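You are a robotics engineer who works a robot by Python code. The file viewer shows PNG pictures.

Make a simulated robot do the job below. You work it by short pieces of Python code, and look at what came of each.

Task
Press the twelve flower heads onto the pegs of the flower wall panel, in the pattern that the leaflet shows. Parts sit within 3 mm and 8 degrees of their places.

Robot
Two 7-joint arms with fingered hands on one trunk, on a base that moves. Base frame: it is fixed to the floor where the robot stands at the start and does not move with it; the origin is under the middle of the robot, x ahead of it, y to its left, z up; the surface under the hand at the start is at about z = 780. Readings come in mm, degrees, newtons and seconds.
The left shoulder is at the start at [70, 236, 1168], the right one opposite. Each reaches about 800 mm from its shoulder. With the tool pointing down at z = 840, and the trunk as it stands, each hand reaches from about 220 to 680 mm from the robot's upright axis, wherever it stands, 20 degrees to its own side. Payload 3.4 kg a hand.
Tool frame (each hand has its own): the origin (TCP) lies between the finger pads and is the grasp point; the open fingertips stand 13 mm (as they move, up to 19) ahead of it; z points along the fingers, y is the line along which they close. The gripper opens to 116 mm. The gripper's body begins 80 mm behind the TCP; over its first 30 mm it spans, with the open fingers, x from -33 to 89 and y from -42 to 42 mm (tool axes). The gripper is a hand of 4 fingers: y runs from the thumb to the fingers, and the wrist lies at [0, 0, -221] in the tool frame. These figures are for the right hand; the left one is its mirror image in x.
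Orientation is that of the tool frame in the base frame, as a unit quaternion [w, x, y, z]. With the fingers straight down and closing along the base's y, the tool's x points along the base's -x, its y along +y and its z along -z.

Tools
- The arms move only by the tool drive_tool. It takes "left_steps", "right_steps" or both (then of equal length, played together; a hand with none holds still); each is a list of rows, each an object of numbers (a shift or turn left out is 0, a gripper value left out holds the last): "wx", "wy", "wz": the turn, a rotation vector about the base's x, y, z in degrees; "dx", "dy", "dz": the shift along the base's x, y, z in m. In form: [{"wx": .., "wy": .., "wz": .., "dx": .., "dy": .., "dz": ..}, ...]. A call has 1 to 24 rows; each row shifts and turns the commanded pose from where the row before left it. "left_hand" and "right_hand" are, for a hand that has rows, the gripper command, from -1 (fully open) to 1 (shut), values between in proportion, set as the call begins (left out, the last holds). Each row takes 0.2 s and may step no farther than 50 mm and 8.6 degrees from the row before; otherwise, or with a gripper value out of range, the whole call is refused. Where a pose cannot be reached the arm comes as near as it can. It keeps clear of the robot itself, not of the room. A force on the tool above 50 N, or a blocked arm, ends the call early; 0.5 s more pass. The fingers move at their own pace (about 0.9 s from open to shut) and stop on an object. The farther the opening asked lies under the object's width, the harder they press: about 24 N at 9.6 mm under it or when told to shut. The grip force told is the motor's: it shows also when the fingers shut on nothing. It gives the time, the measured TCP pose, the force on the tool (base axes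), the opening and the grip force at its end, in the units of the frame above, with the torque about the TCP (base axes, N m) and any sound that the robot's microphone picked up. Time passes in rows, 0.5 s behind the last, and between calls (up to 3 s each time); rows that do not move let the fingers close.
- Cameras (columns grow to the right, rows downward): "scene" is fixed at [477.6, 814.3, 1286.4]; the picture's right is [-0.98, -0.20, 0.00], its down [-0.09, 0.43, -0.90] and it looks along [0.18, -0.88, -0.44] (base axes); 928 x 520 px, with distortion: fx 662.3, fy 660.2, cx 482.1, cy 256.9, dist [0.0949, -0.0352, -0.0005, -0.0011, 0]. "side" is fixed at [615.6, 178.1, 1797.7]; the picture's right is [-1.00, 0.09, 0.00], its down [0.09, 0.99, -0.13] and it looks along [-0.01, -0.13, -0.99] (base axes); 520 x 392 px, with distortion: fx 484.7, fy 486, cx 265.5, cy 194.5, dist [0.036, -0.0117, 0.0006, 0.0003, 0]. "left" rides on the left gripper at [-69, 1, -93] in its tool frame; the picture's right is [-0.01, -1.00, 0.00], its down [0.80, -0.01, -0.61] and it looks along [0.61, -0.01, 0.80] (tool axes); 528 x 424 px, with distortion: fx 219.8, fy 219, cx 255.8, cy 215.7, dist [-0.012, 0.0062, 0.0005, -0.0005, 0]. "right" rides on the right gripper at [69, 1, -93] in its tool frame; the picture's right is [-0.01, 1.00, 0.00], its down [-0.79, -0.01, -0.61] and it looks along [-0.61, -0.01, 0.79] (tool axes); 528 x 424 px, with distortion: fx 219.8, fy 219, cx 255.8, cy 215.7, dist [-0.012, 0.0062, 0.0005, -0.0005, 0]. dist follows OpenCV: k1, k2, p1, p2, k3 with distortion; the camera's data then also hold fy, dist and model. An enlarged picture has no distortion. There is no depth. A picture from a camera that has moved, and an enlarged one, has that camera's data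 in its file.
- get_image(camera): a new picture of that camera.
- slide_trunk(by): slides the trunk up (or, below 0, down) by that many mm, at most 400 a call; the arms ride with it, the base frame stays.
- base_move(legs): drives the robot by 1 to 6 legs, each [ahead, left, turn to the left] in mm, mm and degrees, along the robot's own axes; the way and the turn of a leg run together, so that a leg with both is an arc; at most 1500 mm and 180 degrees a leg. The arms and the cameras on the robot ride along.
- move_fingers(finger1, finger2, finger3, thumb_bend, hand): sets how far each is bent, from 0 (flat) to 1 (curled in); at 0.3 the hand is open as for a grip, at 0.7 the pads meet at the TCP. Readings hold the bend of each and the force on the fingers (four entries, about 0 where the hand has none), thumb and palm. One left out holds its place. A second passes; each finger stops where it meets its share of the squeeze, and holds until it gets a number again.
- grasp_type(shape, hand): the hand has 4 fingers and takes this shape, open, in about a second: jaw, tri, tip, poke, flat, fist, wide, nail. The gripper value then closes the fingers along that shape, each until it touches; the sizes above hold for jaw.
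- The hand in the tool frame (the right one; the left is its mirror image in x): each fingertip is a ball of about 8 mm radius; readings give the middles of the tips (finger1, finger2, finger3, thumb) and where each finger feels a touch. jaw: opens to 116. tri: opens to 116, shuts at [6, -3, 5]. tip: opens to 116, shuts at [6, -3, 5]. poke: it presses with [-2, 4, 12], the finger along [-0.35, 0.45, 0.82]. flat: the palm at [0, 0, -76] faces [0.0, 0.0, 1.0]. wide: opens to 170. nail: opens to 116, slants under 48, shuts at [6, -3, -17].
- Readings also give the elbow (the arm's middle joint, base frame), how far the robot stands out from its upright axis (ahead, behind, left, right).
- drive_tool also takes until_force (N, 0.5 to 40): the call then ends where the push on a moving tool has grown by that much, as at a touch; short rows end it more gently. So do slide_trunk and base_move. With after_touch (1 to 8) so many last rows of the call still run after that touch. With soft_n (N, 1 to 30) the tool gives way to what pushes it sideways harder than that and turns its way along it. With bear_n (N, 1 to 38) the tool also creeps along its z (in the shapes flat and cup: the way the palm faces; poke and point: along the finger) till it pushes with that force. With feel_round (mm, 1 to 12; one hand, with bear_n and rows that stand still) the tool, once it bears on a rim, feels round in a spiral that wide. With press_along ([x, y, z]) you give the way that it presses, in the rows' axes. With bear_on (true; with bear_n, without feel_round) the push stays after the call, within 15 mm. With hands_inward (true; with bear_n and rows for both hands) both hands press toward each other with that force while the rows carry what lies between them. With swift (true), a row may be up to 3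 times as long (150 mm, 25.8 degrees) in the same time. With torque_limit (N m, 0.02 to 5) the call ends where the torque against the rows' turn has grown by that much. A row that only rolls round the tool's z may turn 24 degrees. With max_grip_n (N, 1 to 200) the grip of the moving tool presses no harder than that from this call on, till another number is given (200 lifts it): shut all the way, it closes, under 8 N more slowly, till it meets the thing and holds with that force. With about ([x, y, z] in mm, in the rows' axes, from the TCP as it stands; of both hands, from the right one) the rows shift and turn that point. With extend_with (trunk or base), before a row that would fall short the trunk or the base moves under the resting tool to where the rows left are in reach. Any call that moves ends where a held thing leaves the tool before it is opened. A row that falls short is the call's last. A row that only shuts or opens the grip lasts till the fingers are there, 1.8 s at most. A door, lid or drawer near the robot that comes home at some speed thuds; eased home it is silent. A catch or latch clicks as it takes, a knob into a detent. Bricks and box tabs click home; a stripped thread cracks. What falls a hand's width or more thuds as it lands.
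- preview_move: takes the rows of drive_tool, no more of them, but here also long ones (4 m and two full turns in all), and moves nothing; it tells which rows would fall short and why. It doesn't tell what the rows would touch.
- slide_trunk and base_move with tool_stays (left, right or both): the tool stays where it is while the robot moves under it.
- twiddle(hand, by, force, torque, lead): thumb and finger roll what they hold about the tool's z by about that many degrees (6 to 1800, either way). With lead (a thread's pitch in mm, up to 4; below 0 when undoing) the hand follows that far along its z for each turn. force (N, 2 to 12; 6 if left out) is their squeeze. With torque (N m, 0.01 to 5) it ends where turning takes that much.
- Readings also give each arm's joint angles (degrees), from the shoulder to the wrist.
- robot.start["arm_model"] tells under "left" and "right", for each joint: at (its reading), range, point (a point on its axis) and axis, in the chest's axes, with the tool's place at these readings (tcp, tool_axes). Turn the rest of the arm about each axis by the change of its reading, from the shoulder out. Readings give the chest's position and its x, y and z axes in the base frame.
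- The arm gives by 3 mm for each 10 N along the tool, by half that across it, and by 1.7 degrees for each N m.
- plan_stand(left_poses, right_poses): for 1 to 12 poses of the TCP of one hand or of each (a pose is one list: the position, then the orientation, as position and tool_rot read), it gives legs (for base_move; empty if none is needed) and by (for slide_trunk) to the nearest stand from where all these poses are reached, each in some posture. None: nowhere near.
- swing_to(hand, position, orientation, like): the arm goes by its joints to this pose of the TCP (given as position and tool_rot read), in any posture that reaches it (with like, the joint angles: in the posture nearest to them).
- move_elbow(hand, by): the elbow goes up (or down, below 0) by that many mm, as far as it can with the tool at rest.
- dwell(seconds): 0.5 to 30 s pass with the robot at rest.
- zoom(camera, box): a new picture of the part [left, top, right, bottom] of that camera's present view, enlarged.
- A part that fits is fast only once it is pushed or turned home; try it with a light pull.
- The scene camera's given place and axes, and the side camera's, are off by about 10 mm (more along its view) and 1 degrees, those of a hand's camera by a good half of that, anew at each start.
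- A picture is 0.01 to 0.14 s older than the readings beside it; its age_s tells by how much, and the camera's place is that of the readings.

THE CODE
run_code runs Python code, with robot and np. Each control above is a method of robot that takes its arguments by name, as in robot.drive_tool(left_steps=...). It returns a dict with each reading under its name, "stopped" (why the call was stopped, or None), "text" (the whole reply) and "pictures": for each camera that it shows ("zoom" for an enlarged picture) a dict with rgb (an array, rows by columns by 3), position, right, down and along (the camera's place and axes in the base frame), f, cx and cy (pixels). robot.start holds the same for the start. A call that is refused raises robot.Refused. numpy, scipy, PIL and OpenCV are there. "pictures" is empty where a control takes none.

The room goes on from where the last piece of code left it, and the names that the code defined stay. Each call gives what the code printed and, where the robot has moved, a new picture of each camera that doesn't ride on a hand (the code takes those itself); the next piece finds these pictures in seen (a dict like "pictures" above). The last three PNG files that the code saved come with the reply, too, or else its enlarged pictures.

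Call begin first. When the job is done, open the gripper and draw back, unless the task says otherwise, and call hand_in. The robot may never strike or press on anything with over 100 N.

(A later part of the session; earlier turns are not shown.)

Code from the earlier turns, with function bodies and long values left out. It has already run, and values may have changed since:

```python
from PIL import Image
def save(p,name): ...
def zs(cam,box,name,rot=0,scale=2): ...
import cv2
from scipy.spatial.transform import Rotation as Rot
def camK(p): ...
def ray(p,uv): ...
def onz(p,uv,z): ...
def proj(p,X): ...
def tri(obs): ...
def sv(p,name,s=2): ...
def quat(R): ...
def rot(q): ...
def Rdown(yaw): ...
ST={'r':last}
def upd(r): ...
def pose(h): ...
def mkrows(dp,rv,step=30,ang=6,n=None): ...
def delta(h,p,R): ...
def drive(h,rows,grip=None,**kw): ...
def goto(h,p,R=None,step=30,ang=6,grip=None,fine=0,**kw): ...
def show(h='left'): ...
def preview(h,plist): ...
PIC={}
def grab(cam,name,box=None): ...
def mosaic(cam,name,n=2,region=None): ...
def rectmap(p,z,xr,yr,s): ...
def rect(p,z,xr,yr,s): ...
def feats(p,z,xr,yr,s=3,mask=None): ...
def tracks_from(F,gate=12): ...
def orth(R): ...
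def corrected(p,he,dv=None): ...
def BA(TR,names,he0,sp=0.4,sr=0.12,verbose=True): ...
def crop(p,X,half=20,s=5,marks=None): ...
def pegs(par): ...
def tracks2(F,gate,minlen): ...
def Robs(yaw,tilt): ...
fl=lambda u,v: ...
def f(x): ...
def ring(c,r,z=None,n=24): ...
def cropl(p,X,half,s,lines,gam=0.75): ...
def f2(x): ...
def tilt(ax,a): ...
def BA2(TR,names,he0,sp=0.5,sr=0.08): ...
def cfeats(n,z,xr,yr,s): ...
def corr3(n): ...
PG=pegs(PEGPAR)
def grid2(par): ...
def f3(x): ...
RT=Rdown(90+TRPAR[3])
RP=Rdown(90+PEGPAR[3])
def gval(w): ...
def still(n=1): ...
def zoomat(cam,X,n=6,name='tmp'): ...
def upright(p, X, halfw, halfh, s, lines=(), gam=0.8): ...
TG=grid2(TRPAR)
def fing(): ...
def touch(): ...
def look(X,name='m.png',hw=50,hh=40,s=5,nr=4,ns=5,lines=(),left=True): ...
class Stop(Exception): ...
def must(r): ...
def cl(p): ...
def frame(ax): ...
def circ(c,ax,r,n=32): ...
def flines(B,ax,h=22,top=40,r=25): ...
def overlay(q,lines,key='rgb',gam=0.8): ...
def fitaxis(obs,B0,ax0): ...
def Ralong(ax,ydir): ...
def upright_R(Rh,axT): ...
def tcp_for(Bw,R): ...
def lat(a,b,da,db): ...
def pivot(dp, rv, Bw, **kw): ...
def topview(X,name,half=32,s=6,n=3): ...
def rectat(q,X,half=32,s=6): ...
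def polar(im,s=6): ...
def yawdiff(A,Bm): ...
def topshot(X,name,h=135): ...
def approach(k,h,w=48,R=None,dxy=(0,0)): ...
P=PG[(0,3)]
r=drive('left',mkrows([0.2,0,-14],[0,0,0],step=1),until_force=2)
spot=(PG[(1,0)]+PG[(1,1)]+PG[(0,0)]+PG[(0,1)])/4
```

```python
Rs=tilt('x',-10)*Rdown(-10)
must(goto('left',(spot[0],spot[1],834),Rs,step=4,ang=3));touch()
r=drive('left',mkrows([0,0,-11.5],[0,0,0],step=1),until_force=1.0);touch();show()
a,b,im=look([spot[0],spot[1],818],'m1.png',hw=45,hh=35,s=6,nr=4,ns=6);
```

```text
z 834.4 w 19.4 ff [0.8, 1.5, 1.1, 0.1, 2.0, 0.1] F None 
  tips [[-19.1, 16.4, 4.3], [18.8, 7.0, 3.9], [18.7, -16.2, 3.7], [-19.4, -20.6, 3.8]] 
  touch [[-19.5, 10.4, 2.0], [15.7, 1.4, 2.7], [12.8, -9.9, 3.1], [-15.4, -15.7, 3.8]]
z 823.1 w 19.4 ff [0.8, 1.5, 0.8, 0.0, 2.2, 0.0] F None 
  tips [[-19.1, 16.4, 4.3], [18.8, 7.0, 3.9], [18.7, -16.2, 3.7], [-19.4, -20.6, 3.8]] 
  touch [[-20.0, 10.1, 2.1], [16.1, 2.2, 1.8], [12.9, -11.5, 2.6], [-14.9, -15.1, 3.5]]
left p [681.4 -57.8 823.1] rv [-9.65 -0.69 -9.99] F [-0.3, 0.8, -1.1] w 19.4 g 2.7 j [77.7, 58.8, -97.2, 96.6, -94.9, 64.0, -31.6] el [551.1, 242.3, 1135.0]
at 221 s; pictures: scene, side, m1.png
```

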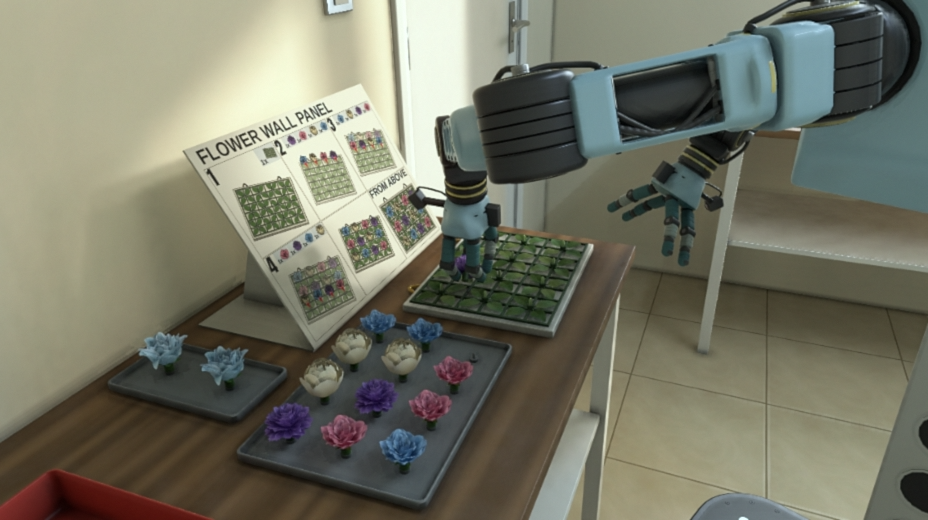

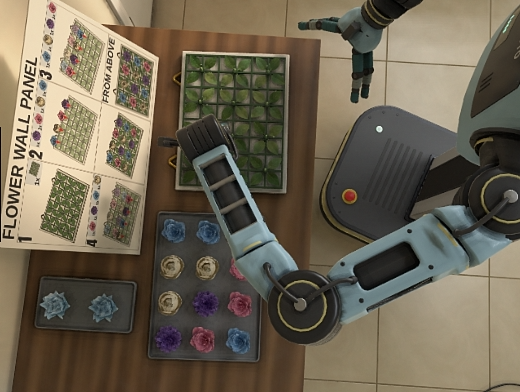

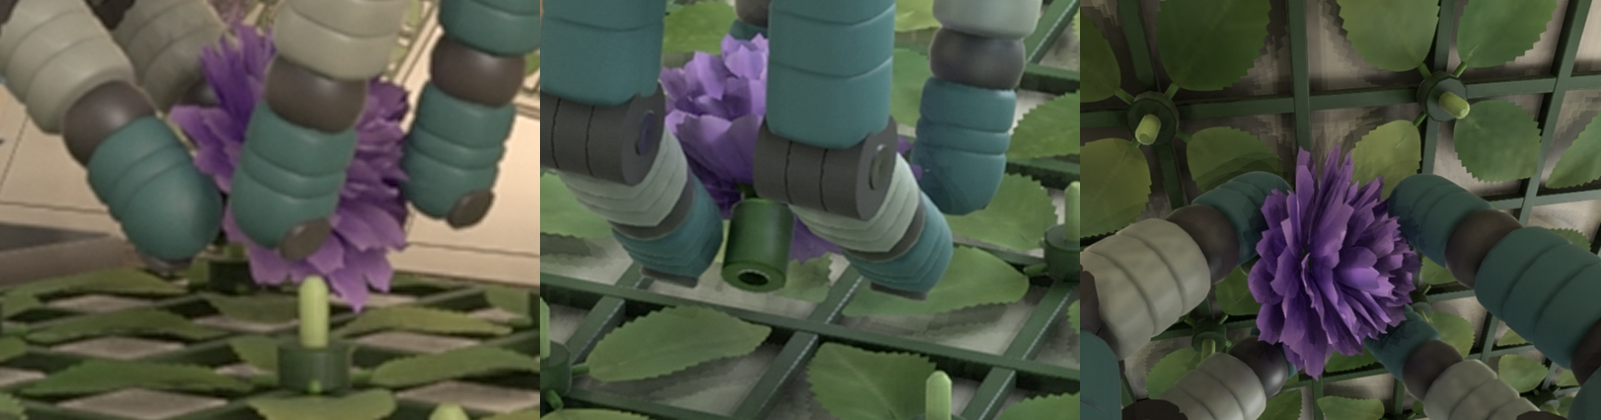

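```python
r=drive('left',mkrows([0,0,-1.5],[0,0,0],step=1),until_force=1.0);touch()
must(drive('left',still(4),grip=gval(44)));touch()
must(drive('left',mkrows([0,0,40],[0,0,0],step=4),until_force=3))
must(goto('left',(625,-35,880),Rdown(80),grip=gval(80)));must(goto('left',(620,-30,862),Rdown(155)));upd(robot.dwell(seconds=0.5))
C=np.array([spot[0],spot[1],818.])
q1=upright(zoomat('left',C,4,'X2'),C,40,35,8)
must(goto('left',(680,25,880),Rdown(90)));upd(robot.dwell(seconds=0.5));show()
q2=upright(zoomat('left',C,4,'X3'),C,40,35,8)
Image.fromarray(np.hstack([q1['view'],q2['view']])).save('m.png')
a,b,im=look(C,'m1.png',hw=40,hh=35,s=8,nr=4,ns=6,left=False);
```

```text
z 821.4 w 19.4 ff [0.9, 1.2, 0.7, 0.0, 2.0, 0.1] F None 
  tips [[-19.1, 16.4, 4.3], [18.8, 7.0, 3.9], [18.7, -16.2, 3.7], [-19.4, -20.6, 3.8]] 
  touch [[-20.3, 9.8, 1.9], [16.7, 2.1, 1.9], [12.6, -10.6, 3.3], [-15.2, -15.2, 4.6]]
z 820.9 w 44.1 ff [0.0, 0.0, 0.0, 0.1, 0.0, 0.1] F [-0.13, 0.07, 0.36] 
  tips [[-18.8, 29.6, 4.2], [18.7, 29.9, 3.8], [19.7, -29.6, 3.8], [-18.8, -30.3, 4.3]] 
  touch None
left p [678.4  25.6 879.2] rv [ 0.13  0.51 89.84] F [-0.3, 0.3, 0.8] w 79.5 g 0.0 j [83.0, 70.2, -93.8, 105.4, -94.8, 80.5, 65.9] el [532.4, 288.4, 1154.4]
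at 238 s; pictures: scene, side, m.png, m1.png
```

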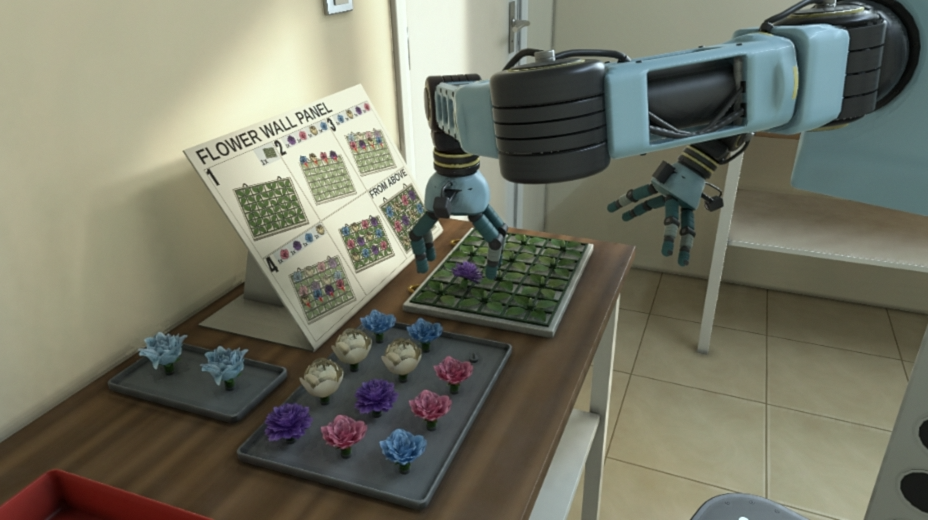

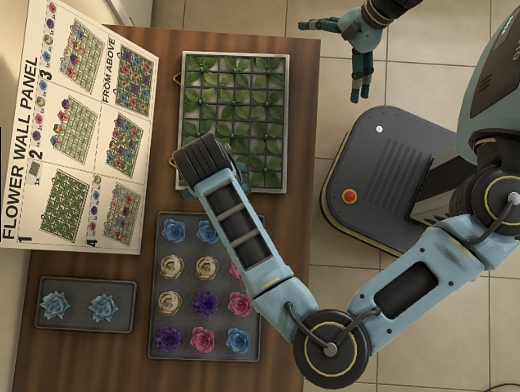

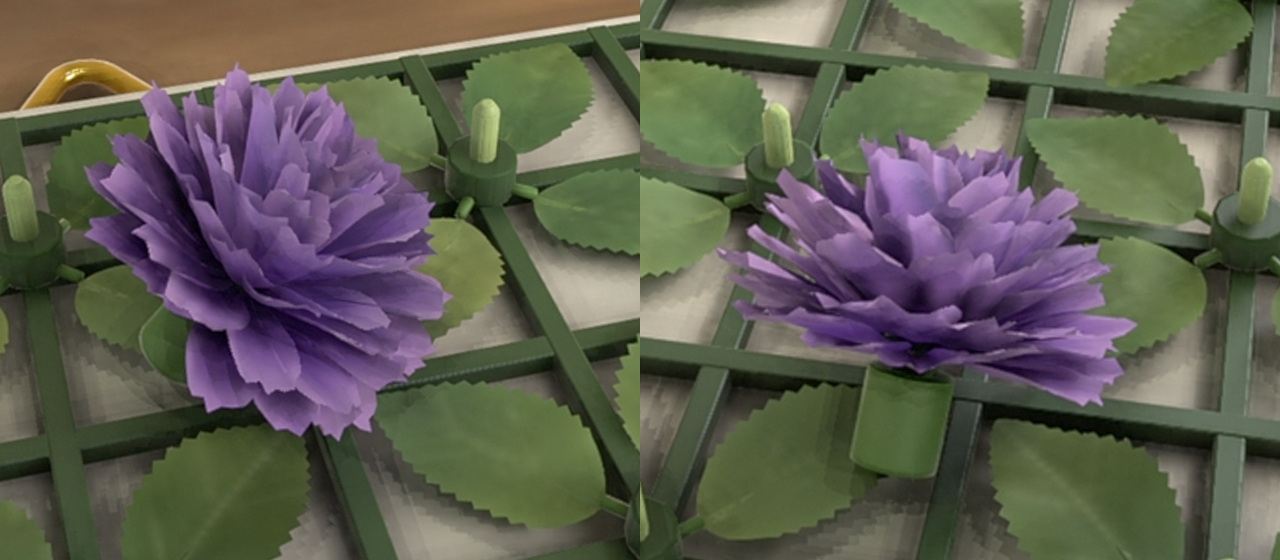

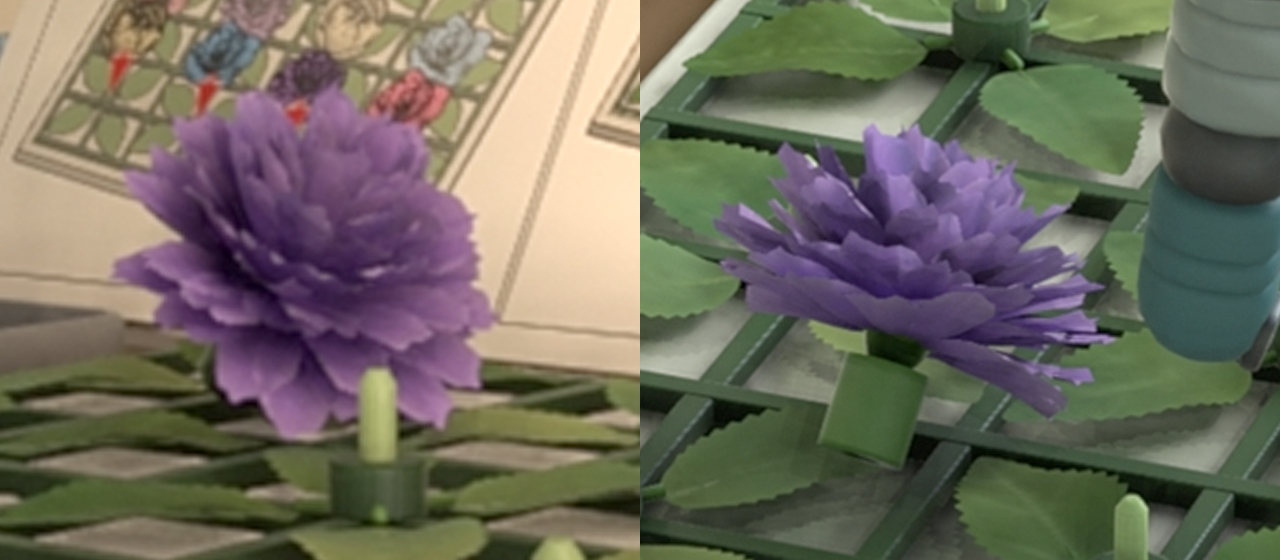

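```python
B,ax=fitaxis([(q1,(176,346),[(300,215)]),(q2,(253,466),[(270,375)]),(b,(220,455),[(248,365)])],C+[0,15,-15],np.array([-0.15,-0.55,0.8]))
print(B,ax,np.degrees(np.arccos(ax[2])))
L=flines(B,ax,h=24)
Image.fromarray(np.vstack([np.hstack([overlay(q1,L),overlay(q2,L)]),np.hstack([overlay(a,L),overlay(b,L)])])).save('m.png')
```

```text
res [-1.7  12.22  0.24 -8.33 -1.14  1.67  1.59 -8.11 -2.47]
[691.22 -39.3  802.52] [-0.23 -0.5   0.83] 33.43853124317412
at 238 s; pictures: m.png
```

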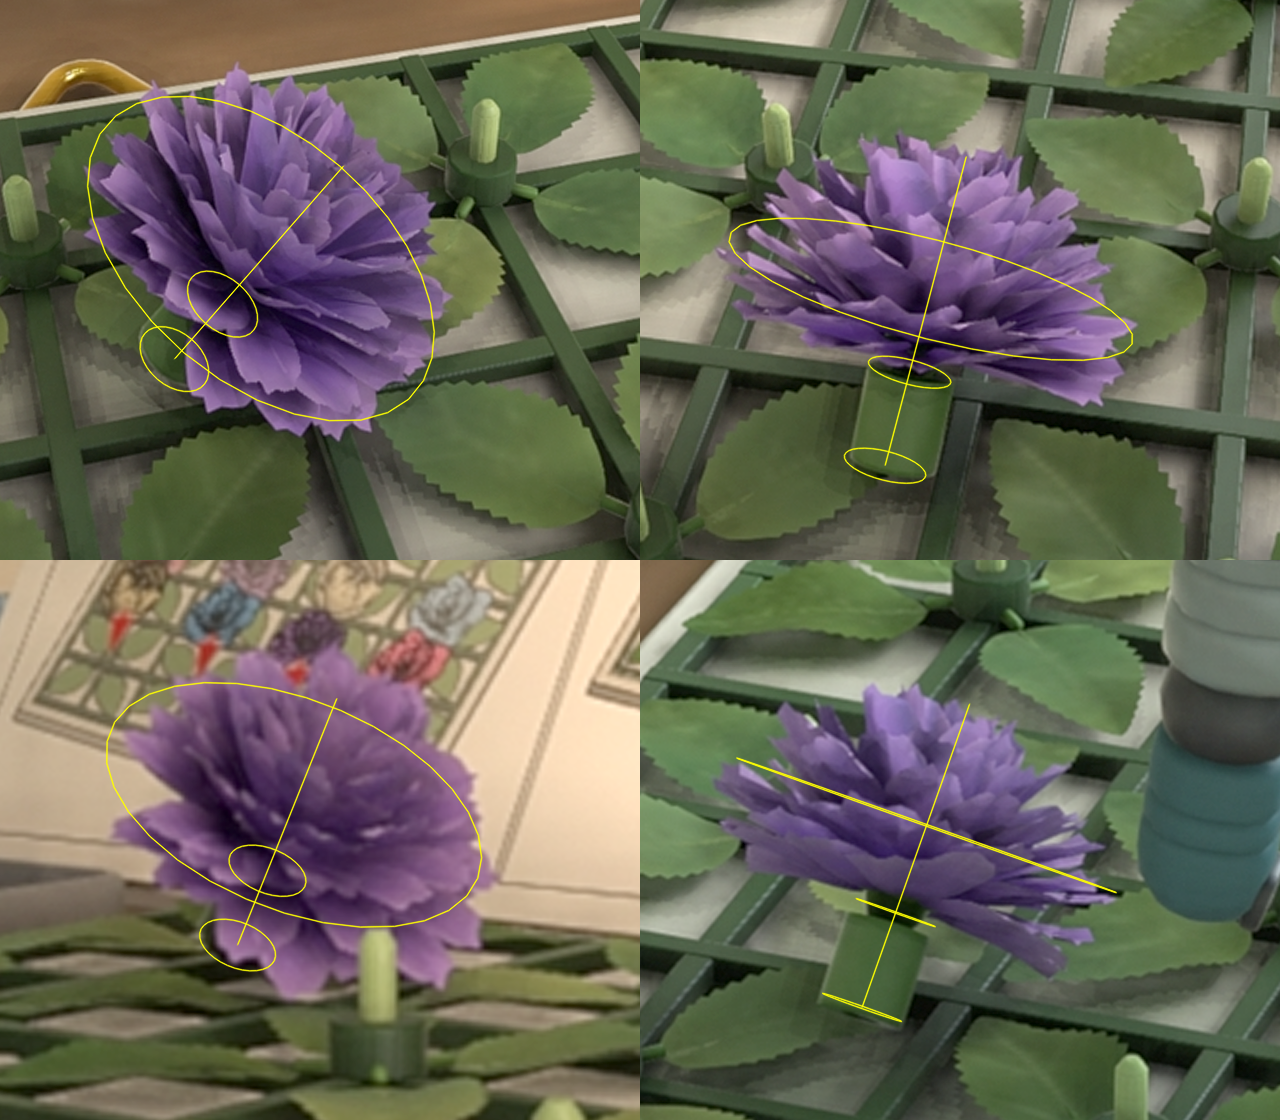

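```python
hz=ax[:2]/np.linalg.norm(ax[:2]);ax=np.r_[hz*np.sin(np.radians(35)),np.cos(np.radians(35))]
yd=np.cross(ax,[0,0,1.]);yd/=np.linalg.norm(yd);RG=Ralong(ax,yd)
G=B+ax*25.3+RG.apply([-2,0,0]);print(G,yd)
print([G+RG.apply([sx*19,sy*33,5]) for sx in (1,-1) for sy in (1,-1)],PG[(0,1)],PG[(1,1)],PG[(0,0)],PG[(1,0)])
print(preview('left',[(G+ax*50+[0,0,20],RG),(G,RG)]))
must(goto('left',(680,-50,900),RP))
must(goto('left',G+ax*50+[0,0,20],RG,grip=gval(52)))
must(goto('left',G+ax*25,RG,step=10,fine=1));show()
must(goto('left',G,RG,step=3,until_force=2.5));show();touch()
look(B+ax*22,'m2.png',hw=50,hh=45,s=5,nr=4,ns=5);
```

```text
[685.93 -51.04 824.39] [-0.91  0.41  0.  ]
[array([650.63, -49.08, 809.4 ]), array([710.82, -76.16, 809.4 ]), array([663.4 , -20.69, 831.19]), array([723.59, -47.78, 831.19])] [713.14 -95.94 809.64] [643.52 -87.16 809.64] [721.92 -26.32 809.64] [652.3  -17.54 809.64]
every row is in reach
left fingertips at the last pose, as now bent (base frame): [[651.0, -13.0, 831.0], [639.0, -42.0, 810.0], [726.0, -81.0, 810.0], [739.0, -53.0, 832.0]]
left p [680.8 -63.8 844.7] rv [ 20.14 -31.2   63.25] F [0.0, -0.1, 0.2] w 51.4 g 0.2 j [83.4, 29.3, -106.2, 83.0, -110.3, 101.1, 62.3] el [574.0, 103.0, 1132.2]
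left p [685.6 -53.7 824.2] rv [ 20.4  -31.09  63.66] F [-0.3, -0.1, 0.0] w 51.4 g 0.0 j [81.6, 30.0, -107.2, 81.5, -111.5, 98.8, 61.9] el [574.5, 106.8, 1124.5]
z 824.2 w 51.4 ff [0.0, 0.0, 0.1, 0.0, 0.0, 0.1] F None 
  tips [[-19.0, 34.1, 4.4], [18.9, 33.6, 4.8], [18.7, -33.5, 5.3], [-19.0, -33.9, 5.7]] 
  touch None
at 246 s; pictures: scene, side, m2.png
```

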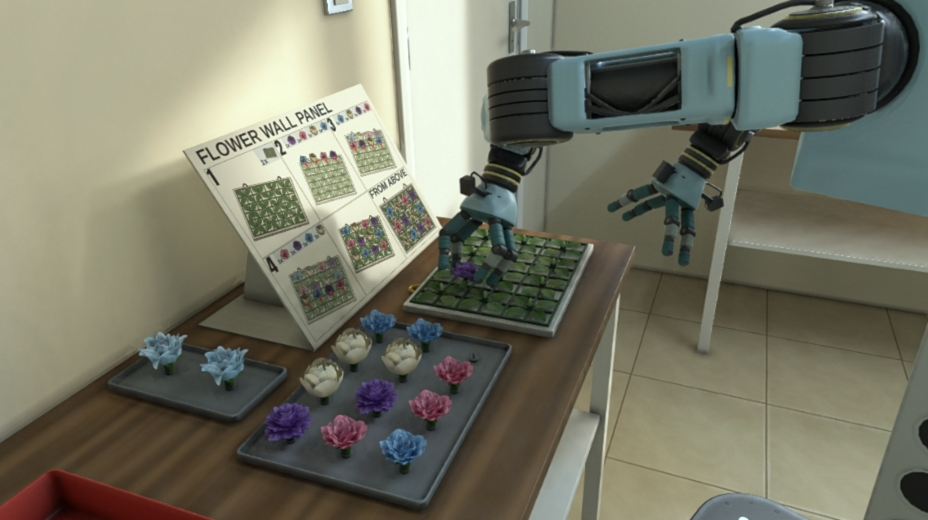

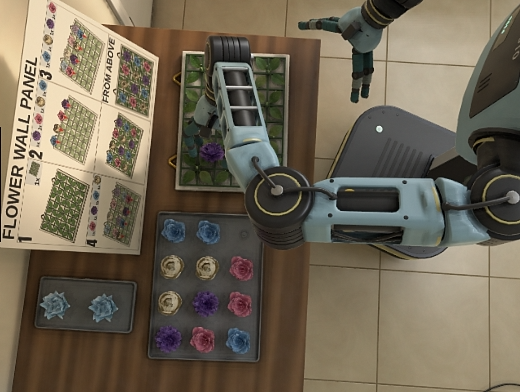

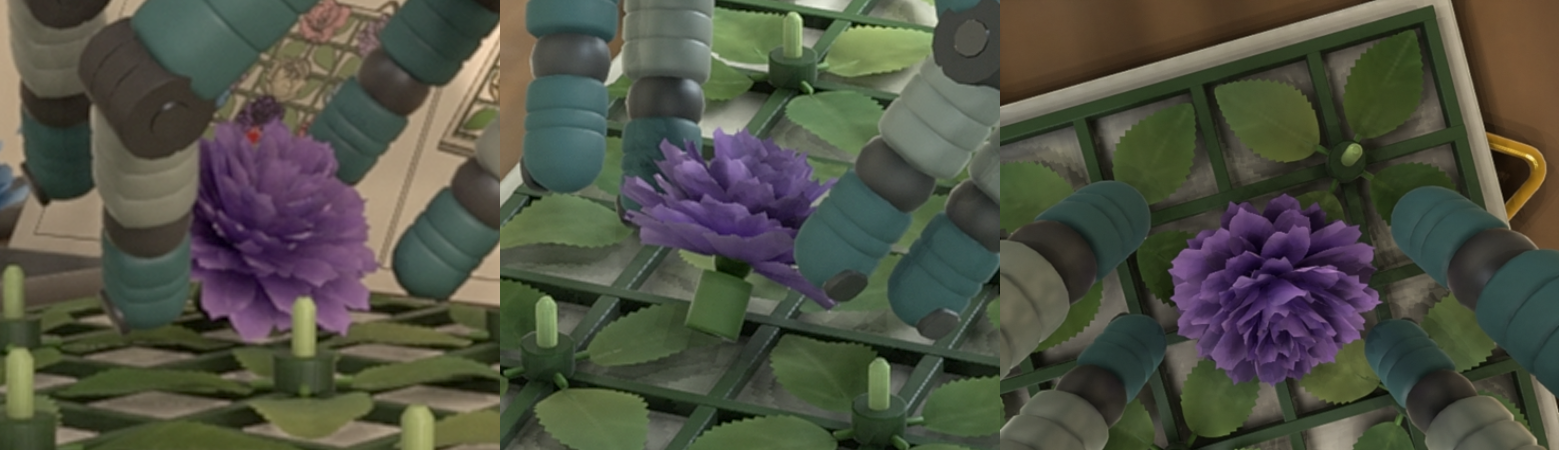

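```python
lt=cl(PIC['ltmp']);p0,Rh=pose('left')
Lh=flines(p0+Rh.apply([0,0,25.5]),Rh.apply([0,0,-1]),h=20)
Image.fromarray(np.hstack([cropl(lt,B+ax*20,130,2,flines(B,ax,h=20)),cropl(lt,B+ax*20,130,2,Lh)])).save('m.png')
print(Rh.inv().apply(B+ax*20-p0))
```

```text
[-0.18  0.76  6.62]
at 246 s; pictures: m.png
```

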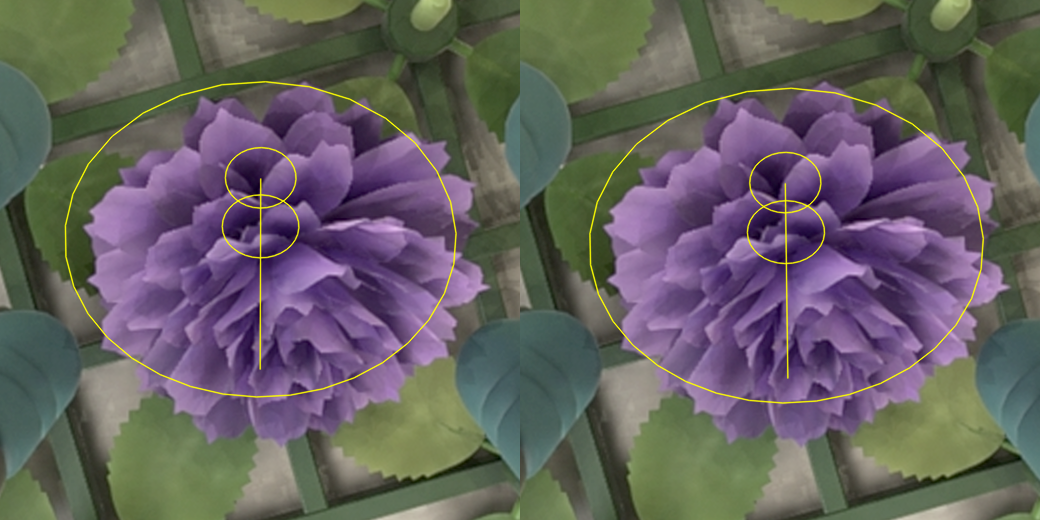

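```python
p0,Rh=pose('left')
d=Rh.apply([-1.0,-2.8,1.0]);rv=Rh.apply([-3.,0,0]);print(d,Rot.from_rotvec([-3.,0,0],degrees=True).apply([0,0,-1]))
must(drive('left',mkrows(d,rv,n=3),until_force=2.5));touch();show()
must(drive('left',still(6),grip=1,max_grip_n=2.5));touch()
look(B+ax*22,'m1.png',hw=50,hh=45,s=5,nr=4,ns=5);
must(drive('left',mkrows([0,-2,8],[0,0,0],step=2)+still(2)));touch()
look(B+ax*22+[0,0,8],'m2.png',hw=50,hh=45,s=5,nr=4,ns=5);
```

```text
[ 3.12  0.13 -0.25] [ 0.   -0.05 -1.  ]
z 824.4 w 51.5 ff [0.1, 0.1, 1.9, 0.1, 0.0, 0.0] F None 
  tips [[-19.0, 34.1, 4.4], [18.9, 33.6, 4.8], [18.7, -33.5, 5.3], [-19.0, -33.9, 5.7]] 
  touch [None, None, [23.3, -38.0, 13.4], None]
left p [687.2 -51.7 824.4] rv [ 22.63 -29.15  64.57] F [0.2, -0.1, 1.9] w 51.5 g 0.1 j [81.0, 28.8, -106.4, 77.4, -109.4, 99.3, 59.4] el [571.1, 102.0, 1119.3]
z 823.9 w 36.0 ff [1.5, 3.2, 3.5, 0.0, 2.9, 0.0] F [0.19, -0.23, 1.81] 
  tips [[-19.6, 23.8, 4.9], [19.5, 27.3, 4.6], [19.9, -29.1, 5.5], [-19.2, -25.1, 5.8]] 
  touch [[-14.3, 20.6, 0.7], [14.9, 21.5, 3.5], [18.8, -26.7, 8.6], [-14.7, -19.6, 2.9]]
z 831.3 w 36.0 ff [1.6, 3.2, 1.9, 0.1, 3.0, 0.0] F [0.32, -0.11, -0.04] 
  tips [[-19.9, 25.0, 4.4], [19.5, 27.3, 4.6], [19.9, -29.1, 5.5], [-19.2, -25.1, 5.8]] 
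  touch [[-14.2, 19.9, 0.7], [15.6, 21.8, 4.7], [15.9, -23.3, 5.7], [-15.1, -20.5, 4.2]]
at 251 s; pictures: scene, side, m1.png, m2.png
```

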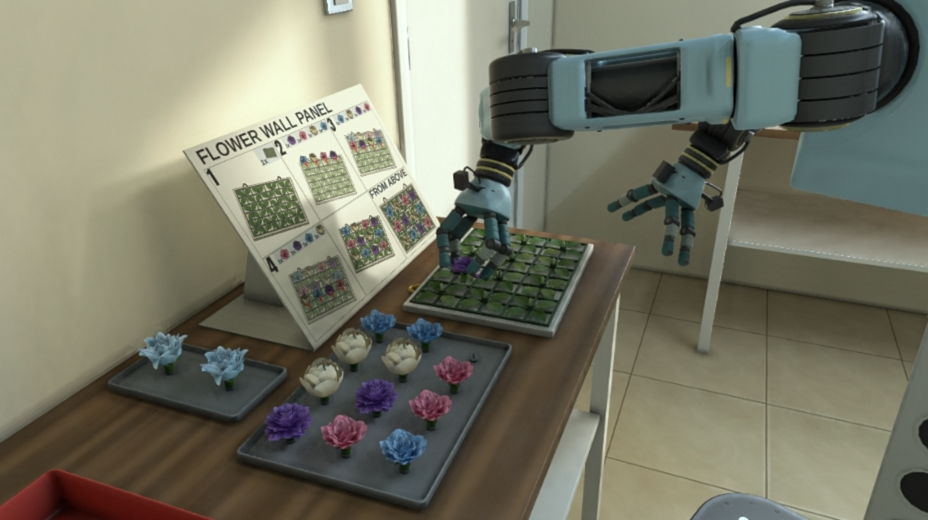

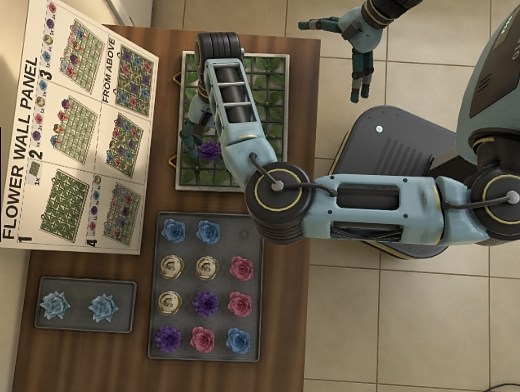

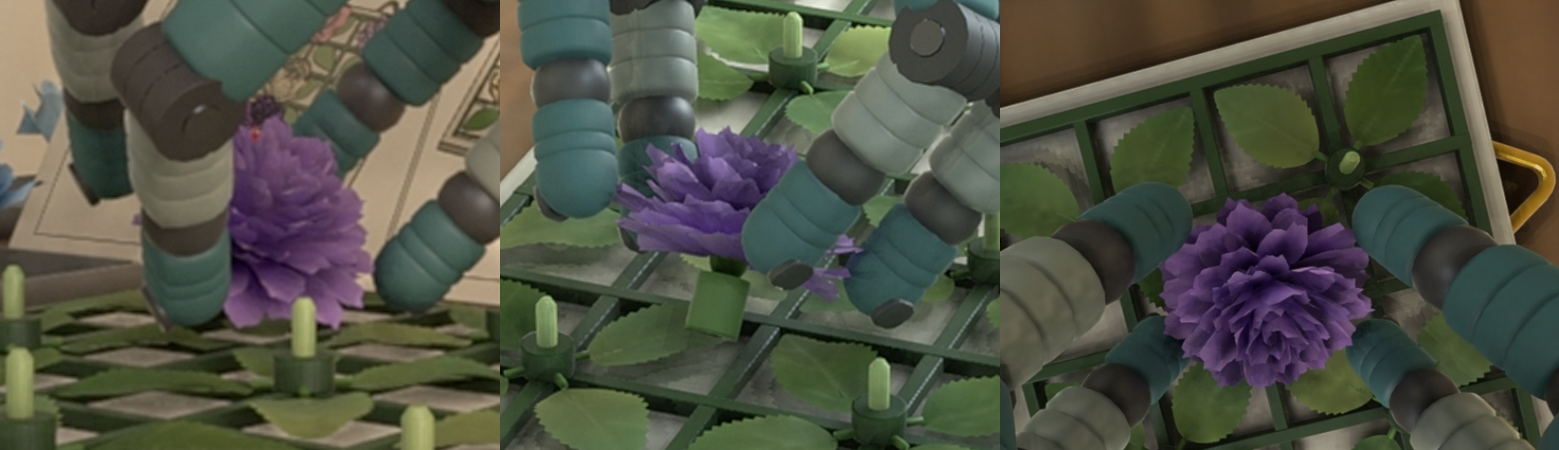

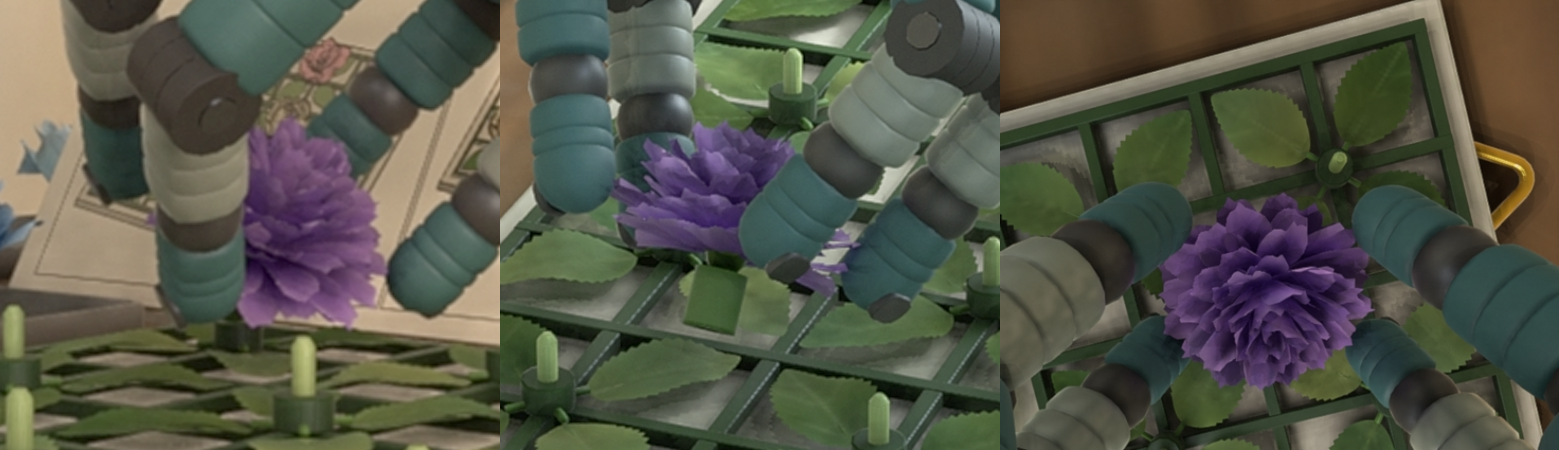

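```python
p0,Rh=pose('left')
must(goto('left',p0+[0,-3,18],None,step=4))
must(goto('left',(675,-40,856),RT,step=4,ang=3));touch()
c=TG[(2,3)]
must(goto('left',(c[0],c[1]-40,852),RT,step=10))
must(goto('left',(c[0],c[1],850),RT,step=8))
must(goto('left',(c[0],c[1],833),RT,step=4));touch();show()
a,b,im=look(c+[0,0,18],'m1.png',hw=25,hh=25,s=10,nr=6,ns=6);
```

```text
z 856.3 w 36.0 ff [1.6, 3.5, 2.0, 0.1, 2.9, 0.1] F None 
  tips [[-19.2, 24.1, 4.2], [19.5, 27.3, 4.6], [19.3, -27.7, 5.6], [-18.7, -24.5, 3.5]] 
  touch [[-14.0, 19.8, 1.3], [15.6, 22.6, 4.3], [15.9, -23.3, 5.8], [-14.8, -19.3, 3.6]]
z 832.5 w 35.8 ff [1.6, 3.4, 1.8, 0.1, 2.9, 0.0] F None 
  tips [[-19.2, 24.1, 4.2], [19.5, 27.3, 4.6], [19.3, -27.7, 5.6], [-18.7, -24.5, 3.5]] 
  touch [[-13.7, 19.3, 0.9], [14.7, 20.6, 4.1], [16.4, -22.4, 5.9], [-15.0, -19.8, 4.3]]
left p [640.5 120.2 832.5] rv [ 0.25  0.5  82.13] F [-0.2, -0.3, -0.2] w 35.8 g 2.7 j [72.8, 88.7, -93.9, 116.2, -99.5, 71.5, 51.5] el [470.9, 352.5, 1155.8]
at 262 s; pictures: scene, side, m1.png
```

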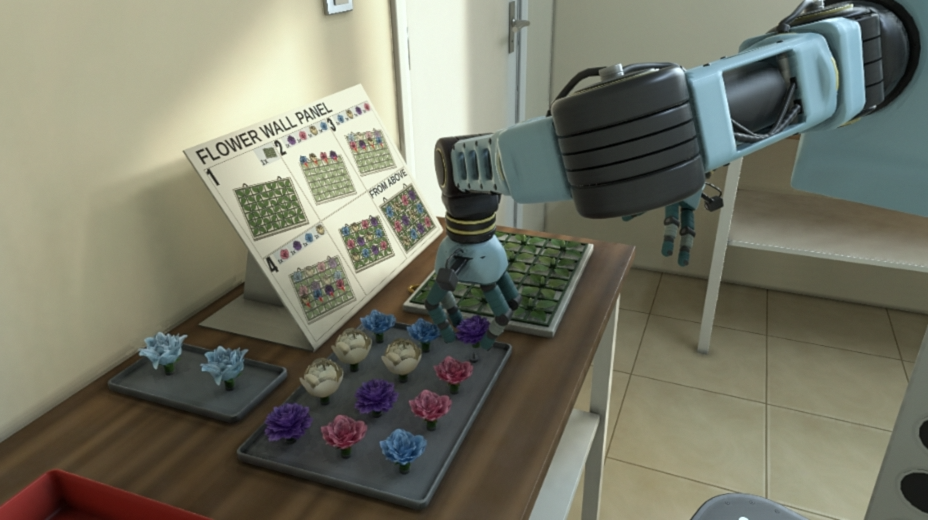

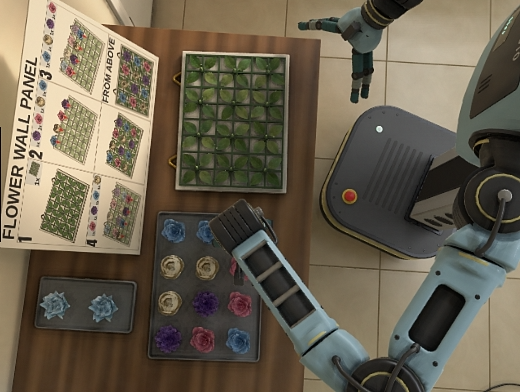

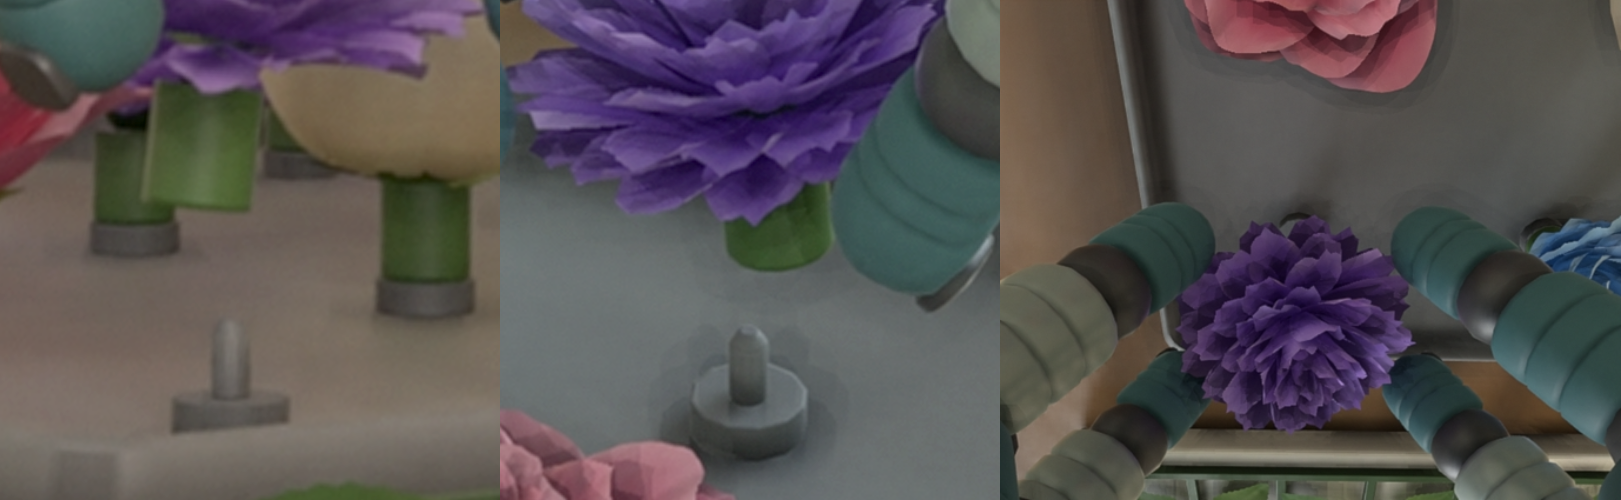

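```python
from scipy.ndimage import map_coordinates,gaussian_filter
def prep(q):
    im=gaussian_filter(np.asarray(q['rgb']).astype(np.float32),(1.0,1.0,0))
    im=255*(im/255)**0.6
    return im
def samp(im,u,v):
    return np.stack([map_coordinates(im[...,c],[v,u],order=1,mode='nearest') for c in range(3)],-1)
def green(c): return np.clip((c[...,1]-np.maximum(c[...,0]*0.98,c[...,2]*1.08))/8,0,1)
def det_stem(q,Bp,s=10,ru=6,rv=4,L=8.5,hw=5.3):
    im=prep(q);u0,v0=proj(q,Bp)[0];el=np.arcsin(-q['along'][2]);ce,se=np.cos(el),np.sin(el)
    t=np.linspace(0.3,L,14)*ce; ph=np.radians(np.linspace(-60,60,13))
    def score(U,V,SL):
        U,V,SL=[x.ravel()[:,None] for x in (U,V,SL)];tot=0
        for sg in(-1,1):
            uu=U+s*(sg*hw+SL*t);vv=V+s*(sg*hw*SL-t)
            i=samp(im,uu-sg*0.35*s,vv);o=samp(im,uu+sg*0.35*s,vv)
            tot=tot+(np.tanh(np.linalg.norm(i-o,axis=-1)/25)*(0.15+green(i))).mean(1)
        x=hw*np.sin(ph);y=hw*np.cos(ph)*se
        uu=U+s*(x-SL*y);vv=V+s*(y+SL*x)
        i=samp(im,uu,vv-0.35*s);o=samp(im,uu,vv+0.35*s)
        tot=tot+(np.tanh(np.linalg.norm(i-o,axis=-1)/25)*(0.15+green(i))).mean(1)
        xs=np.tile(np.linspace(-4,4,5),3);ts=np.repeat([0.5,2,3.5],5)
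        tot=tot+0.7*green(samp(im,U+s*(xs+SL*ts),V-s*ts)).mean(1)
        return tot
    best=np.array([u0,v0,0.])
    for du,dv,ds in [(np.arange(-ru,ru+.01,0.4)*s,np.arange(-rv,rv+.01,0.4)*s,np.arange(-0.2,0.21,0.05)),(np.arange(-.4,.41,.08)*s,np.arange(-.4,.41,.1)*s,np.arange(-.05,.051,.01))]:
        U,V,SL=np.meshgrid(best[0]+du,best[1]+dv,best[2]+ds);sc=score(U,V,SL);i=sc.argmax();best=np.array([U.ravel()[i],V.ravel()[i],SL.ravel()[i]])
    return best,sc[i]
def det_peg(q,top,s=10,ru=3,hw=1.92,L=(2.5,7)):
    im=prep(q);u0,v0=proj(q,top)[0];ce=np.cos(np.arcsin(-q['along'][2]))
    t=np.linspace(L[0],L[1],12)*ce;U=(u0+np.arange(-ru,ru+.01,0.05)*s)[:,None];tot=0
    for sg in(-1,1):
        uu=U+s*sg*hw+0*t;vv=v0+s*t+0*U
        i=samp(im,uu-sg*0.3*s,vv);o=samp(im,uu+sg*0.3*s,vv)
        tot=tot+np.tanh(np.linalg.norm(i-o,axis=-1)/40).mean(1)
    i=tot.argmax();u=U[i,0]
    V=(v0+np.arange(-3,3.01,0.1)*s)[:,None];xs=np.linspace(-0.7,0.7,5)*s
    e=np.linalg.norm(samp(im,u+xs+0*V,V+0.3*s+0*xs)-samp(im,u+xs+0*V,V-0.3*s+0*xs),axis=-1).mean(1)
    return np.array([u,V[e.argmax(),0]]),tot[i]
def measure(top,Bp,name='m.png',pegref=None,hw=1.92,ru=6):
    X=np.array(top)+[0,0,3]
    out=[];views=[];qs=[]
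    for cam in('right','scene'):
        q=upright(zoomat(cam,X,6),X,20,22,10);qs.append(q)
        st,sc=det_stem(q,Bp,ru=ru)
        if pegref is None: pg,pc=det_peg(q,top,hw=hw)
        else: pg,pc=pegref[cam],9
        out.append((st,pg,sc,pc));v=q['view'].copy();ce=np.cos(np.arcsin(-q['along'][2]))
        for sg in(-1,1):
            p1=(st[0]+53*sg,st[1]+53*sg*st[2]);p2=(p1[0]+85*ce*st[2],p1[1]-85*ce)
            for tt in np.linspace(0,1,5): cv2.circle(v,(int(p1[0]+(p2[0]-p1[0])*tt+.5),int(p1[1]+(p2[1]-p1[1])*tt+.5)),1,(255,0,0),-1)
        cv2.drawMarker(v,(int(st[0]+.5),int(st[1]+.5)),(255,0,0),cv2.MARKER_CROSS,9);cv2.drawMarker(v,(int(pg[0]+.5),int(pg[1]+.5)),(0,0,255),cv2.MARKER_CROSS,9)
        views.append(v)
    (s1,p1,c1,d1),(s2,p2,c2,d2)=out
    off=lat(qs[0],qs[1],(s1[0]-p1[0])/10,(s2[0]-p2[0])/10)
    ces=[np.cos(np.arcsin(-q['along'][2])) for q in qs]
    tl=np.degrees(lat(qs[0],qs[1],s1[2]*ces[0],s2[2]*ces[1]))
    gap=(p1[1]-s1[1])/10/ces[0]
    im=np.hstack(views)
    if name: Image.fromarray(im).save(name)
    res=dict(off=off,tilt=tl,gap=gap,q=(c1,c2,d1,d2),im=im,peg={'right':p1,'scene':p2})
    print('off',off,'lean',tl,'gap %.1f'%gap,'q',np.array([c1,c2,d1,d2]),'tcp',pose('left')[0])
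    return res
top=c+[0,0,8]
m=measure(top,pose('left')[0]+[0,0,-26],hw=1.85)
```

```text
off [-4.59  6.16] lean [ 5.11 -5.42] gap 11.8 q [3.23 2.8  0.78 1.37] tcp [640.5 120.2 832.5]
at 262 s; pictures: m.png
```

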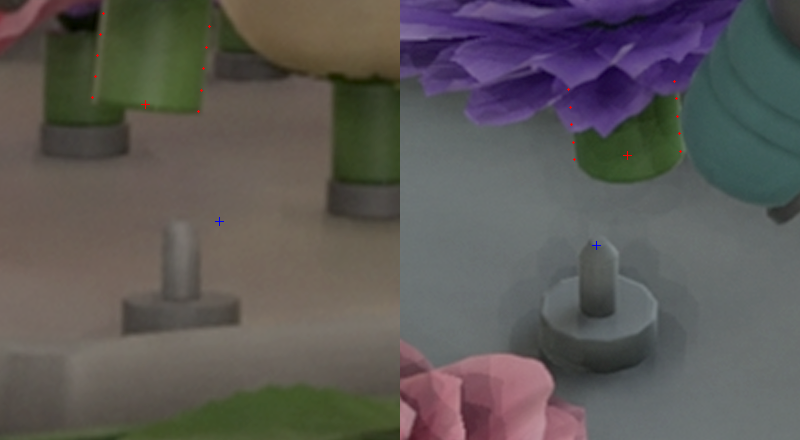

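```python
def measure(top,Bp,name='m.png',ref=None,hw=1.92,ru=6,quiet=False):
    X=np.array(top)+[0,0,3]
    out=[];views=[];qs=[]
    for cam in('right','scene'):
        q=upright(zoomat(cam,X,6),X,20,22,10);qs.append(q)
        st,sc=det_stem(q,Bp,ru=ru)
        if ref is None: pg,pc=det_peg(q,top,hw=hw)
        else:
            im0,p0=ref[cam];x0,y0=int(p0[0])-90,int(p0[1])+95
            T=im0[y0:min(y0+80,400),x0:x0+180];M=35
            S=q['view'][y0-M:y0+T.shape[0]+M,x0-M:x0+180+M]
            cc=cv2.matchTemplate(S.astype(np.float32),T.astype(np.float32),cv2.TM_CCOEFF_NORMED);_,pc,_,loc=cv2.minMaxLoc(cc)
            pg=np.array(p0,float)+[loc[0]-M,loc[1]-M]
        out.append((st,pg,sc,pc));v=q['view'].copy();ce=np.cos(np.arcsin(-q['along'][2]))
        for sg in(-1,1):
            p1=(st[0]+53*sg,st[1]+53*sg*st[2]);p2=(p1[0]+85*ce*st[2],p1[1]-85*ce)
            for tt in np.linspace(0,1,5): cv2.circle(v,(int(p1[0]+(p2[0]-p1[0])*tt+.5),int(p1[1]+(p2[1]-p1[1])*tt+.5)),1,(255,0,0),-1)
        cv2.drawMarker(v,(int(st[0]+.5),int(st[1]+.5)),(255,0,0),cv2.MARKER_CROSS,9);cv2.drawMarker(v,(int(pg[0]+.5),int(pg[1]+.5)),(0,0,255),cv2.MARKER_CROSS,9)
        views.append(v)
    (s1,p1,c1,d1),(s2,p2,c2,d2)=out
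    off=lat(qs[0],qs[1],(s1[0]-p1[0])/10,(s2[0]-p2[0])/10)
    ces=[np.cos(np.arcsin(-q['along'][2])) for q in qs]
    tl=np.degrees(lat(qs[0],qs[1],s1[2]*ces[0],s2[2]*ces[1]))
    gap=(p1[1]-s1[1])/10/ces[0]
    im=np.hstack(views)
    if name: Image.fromarray(im).save(name)
    res=dict(off=off,tilt=tl,gap=gap,q=(c1,c2,d1,d2),im=im,ref={'right':(qs[0]['view'],p1),'scene':(qs[1]['view'],p2)},B=np.array(top)+[off[0],off[1],gap],tcp=pose('left')[0])
    r=ST['r']
    if not quiet: print('off',off,'lean',tl,'gap %.1f'%gap,'q',np.array([c1,c2,d1,d2]),'tcp',pose('left')[0],'F',r.get('left_mean force',r['left_force']),'w',r['left_width'])
    return res
pinref={'right':(m['ref']['right'][0] if 'ref' in m else m['im'][:,:400],(181,218)),'scene':(m['im'][:,400:],(199,238))}
m=measure(top,pose('left')[0]+[-3,3,-26],ref=pinref,name=None)
def level(m,dz=0,gain=1):
    t=m['tilt']*gain
    pivot(np.array([-m['off'][0],-m['off'][1],dz]),np.array([t[1],-t[0],0]),m['B'])
level(m,-3)
m=measure(top,top+[0,0,m['gap']-3],ref=pinref,name=None);ims=[m['im']]
for i in range(4):
    dz=-min(2,max(0,m['gap']-1.5))
    must(drive('left',mkrows([-m['off'][0],-m['off'][1],dz],[0,0,0],n=2)))
    m=measure(top,top+[0,0,m['gap']+dz],ref=pinref,name=None)
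Image.fromarray(np.hstack(ims+[m['im']])).save('m.png')
```

```text
off [-3.24  1.8 ] lean [ 4.73 -5.88] gap 11.5 q [3.25 2.78 1.   1.  ] tcp [640.5 120.2 832.5] F [-0.2, -0.3, -0.2] w 35.8
off [-1.08  0.35] lean [-1.83 -0.45] gap 8.7 q [3.39 1.79 0.99 1.  ] tcp [638.2 120.8 831.2] F [0.3, -0.2, 0.7] w 35.8
off [ 0.89 -0.77] lean [-1.73 -3.01] gap 5.6 q [3.69 1.77 0.99 1.  ] tcp [639.9 120.3 827.6] F [-0.8, -0.3, 0.5] w 35.8
off [-0.52  0.03] lean [-2.53  0.49] gap 4.7 q [3.55 1.79 0.99 0.99] tcp [638.9 121.1 826.5] F [-0.3, -0.5, -0.2] w 36.3
off [0.49 0.26] lean [-1.67 -1.15] gap 3.2 q [3.53 1.76 0.99 0.99] tcp [640.6 121.7 824.4] F [-0.4, 0.4, 0.2] w 36.3
off [1.35 0.8 ] lean [-7.93 -9.7 ] gap 0.3 q [3.63 1.61 0.98 0.99] tcp [640.5 122.5 820.8] F [-0.2, 1.0, 0.1] w 36.0
at 267 s; pictures: scene, side, m.png
```

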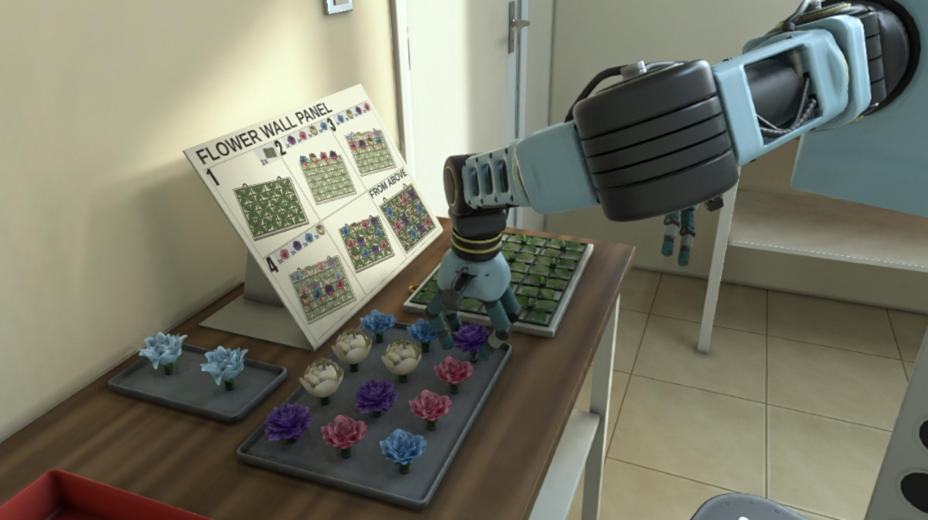

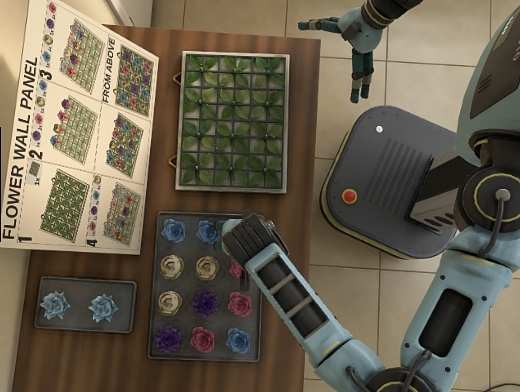

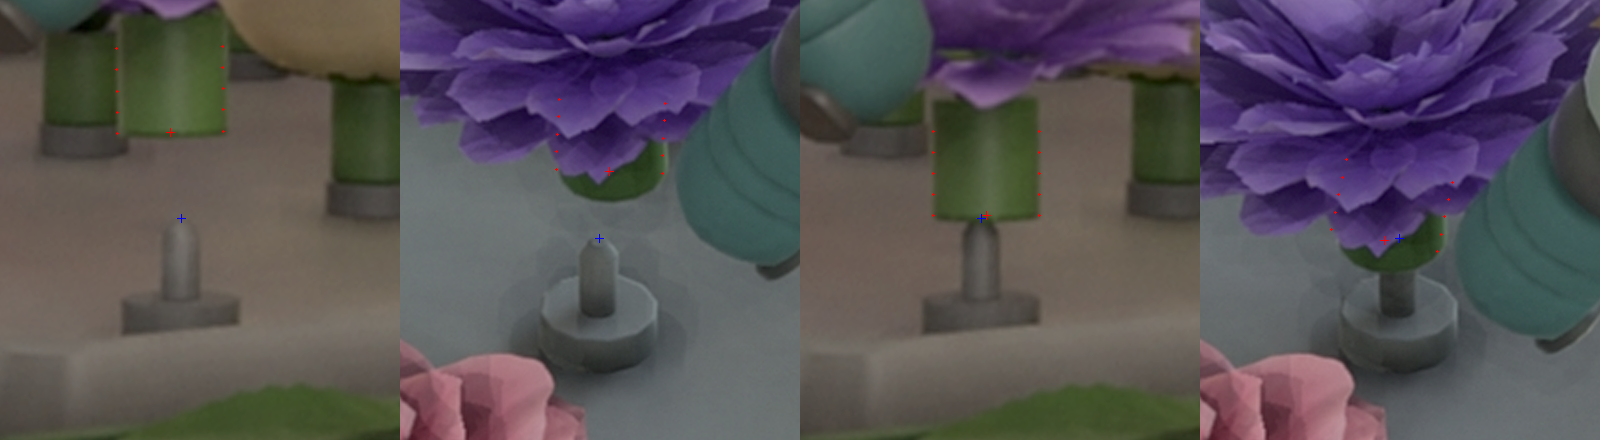

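```python
must(drive('left',mkrows([-0.4,0,-2.5],[0,0,0],n=2),until_force=1.5))
m=measure(top,top+[0,0,-2],ref=pinref,name=None,ru=3);ims=[m['im']];touch()
if m['gap']<-1.2:
    must(drive('left',mkrows([0,0,-4.5],[0,0,0],n=4),until_force=1.5))
    m=measure(top,top+[0,0,-6.5],ref=pinref,name=None,ru=3);ims.append(m['im']);touch()
Image.fromarray(np.hstack(ims)).save('m.png')
```

```text
off [0.08 0.45] lean [-2.11 -3.47] gap -0.8 q [3.38 1.71 0.98 0.98] tcp [640.4 121.4 821.9] F [0.3, 0.4, -0.5] w 36.3
z 821.9 w 36.3 ff [1.4, 3.5, 1.6, 0.0, 3.0, 0.0] F None 
  tips [[-19.2, 24.1, 4.2], [19.5, 27.3, 4.6], [19.4, -27.8, 4.3], [-18.7, -24.5, 3.5]] 
  touch [[-13.7, 20.3, 0.6], [14.9, 22.1, 4.1], [16.0, -22.7, 5.6], [-15.8, -20.2, 3.8]]
at 269 s; pictures: scene, side, m.png
```

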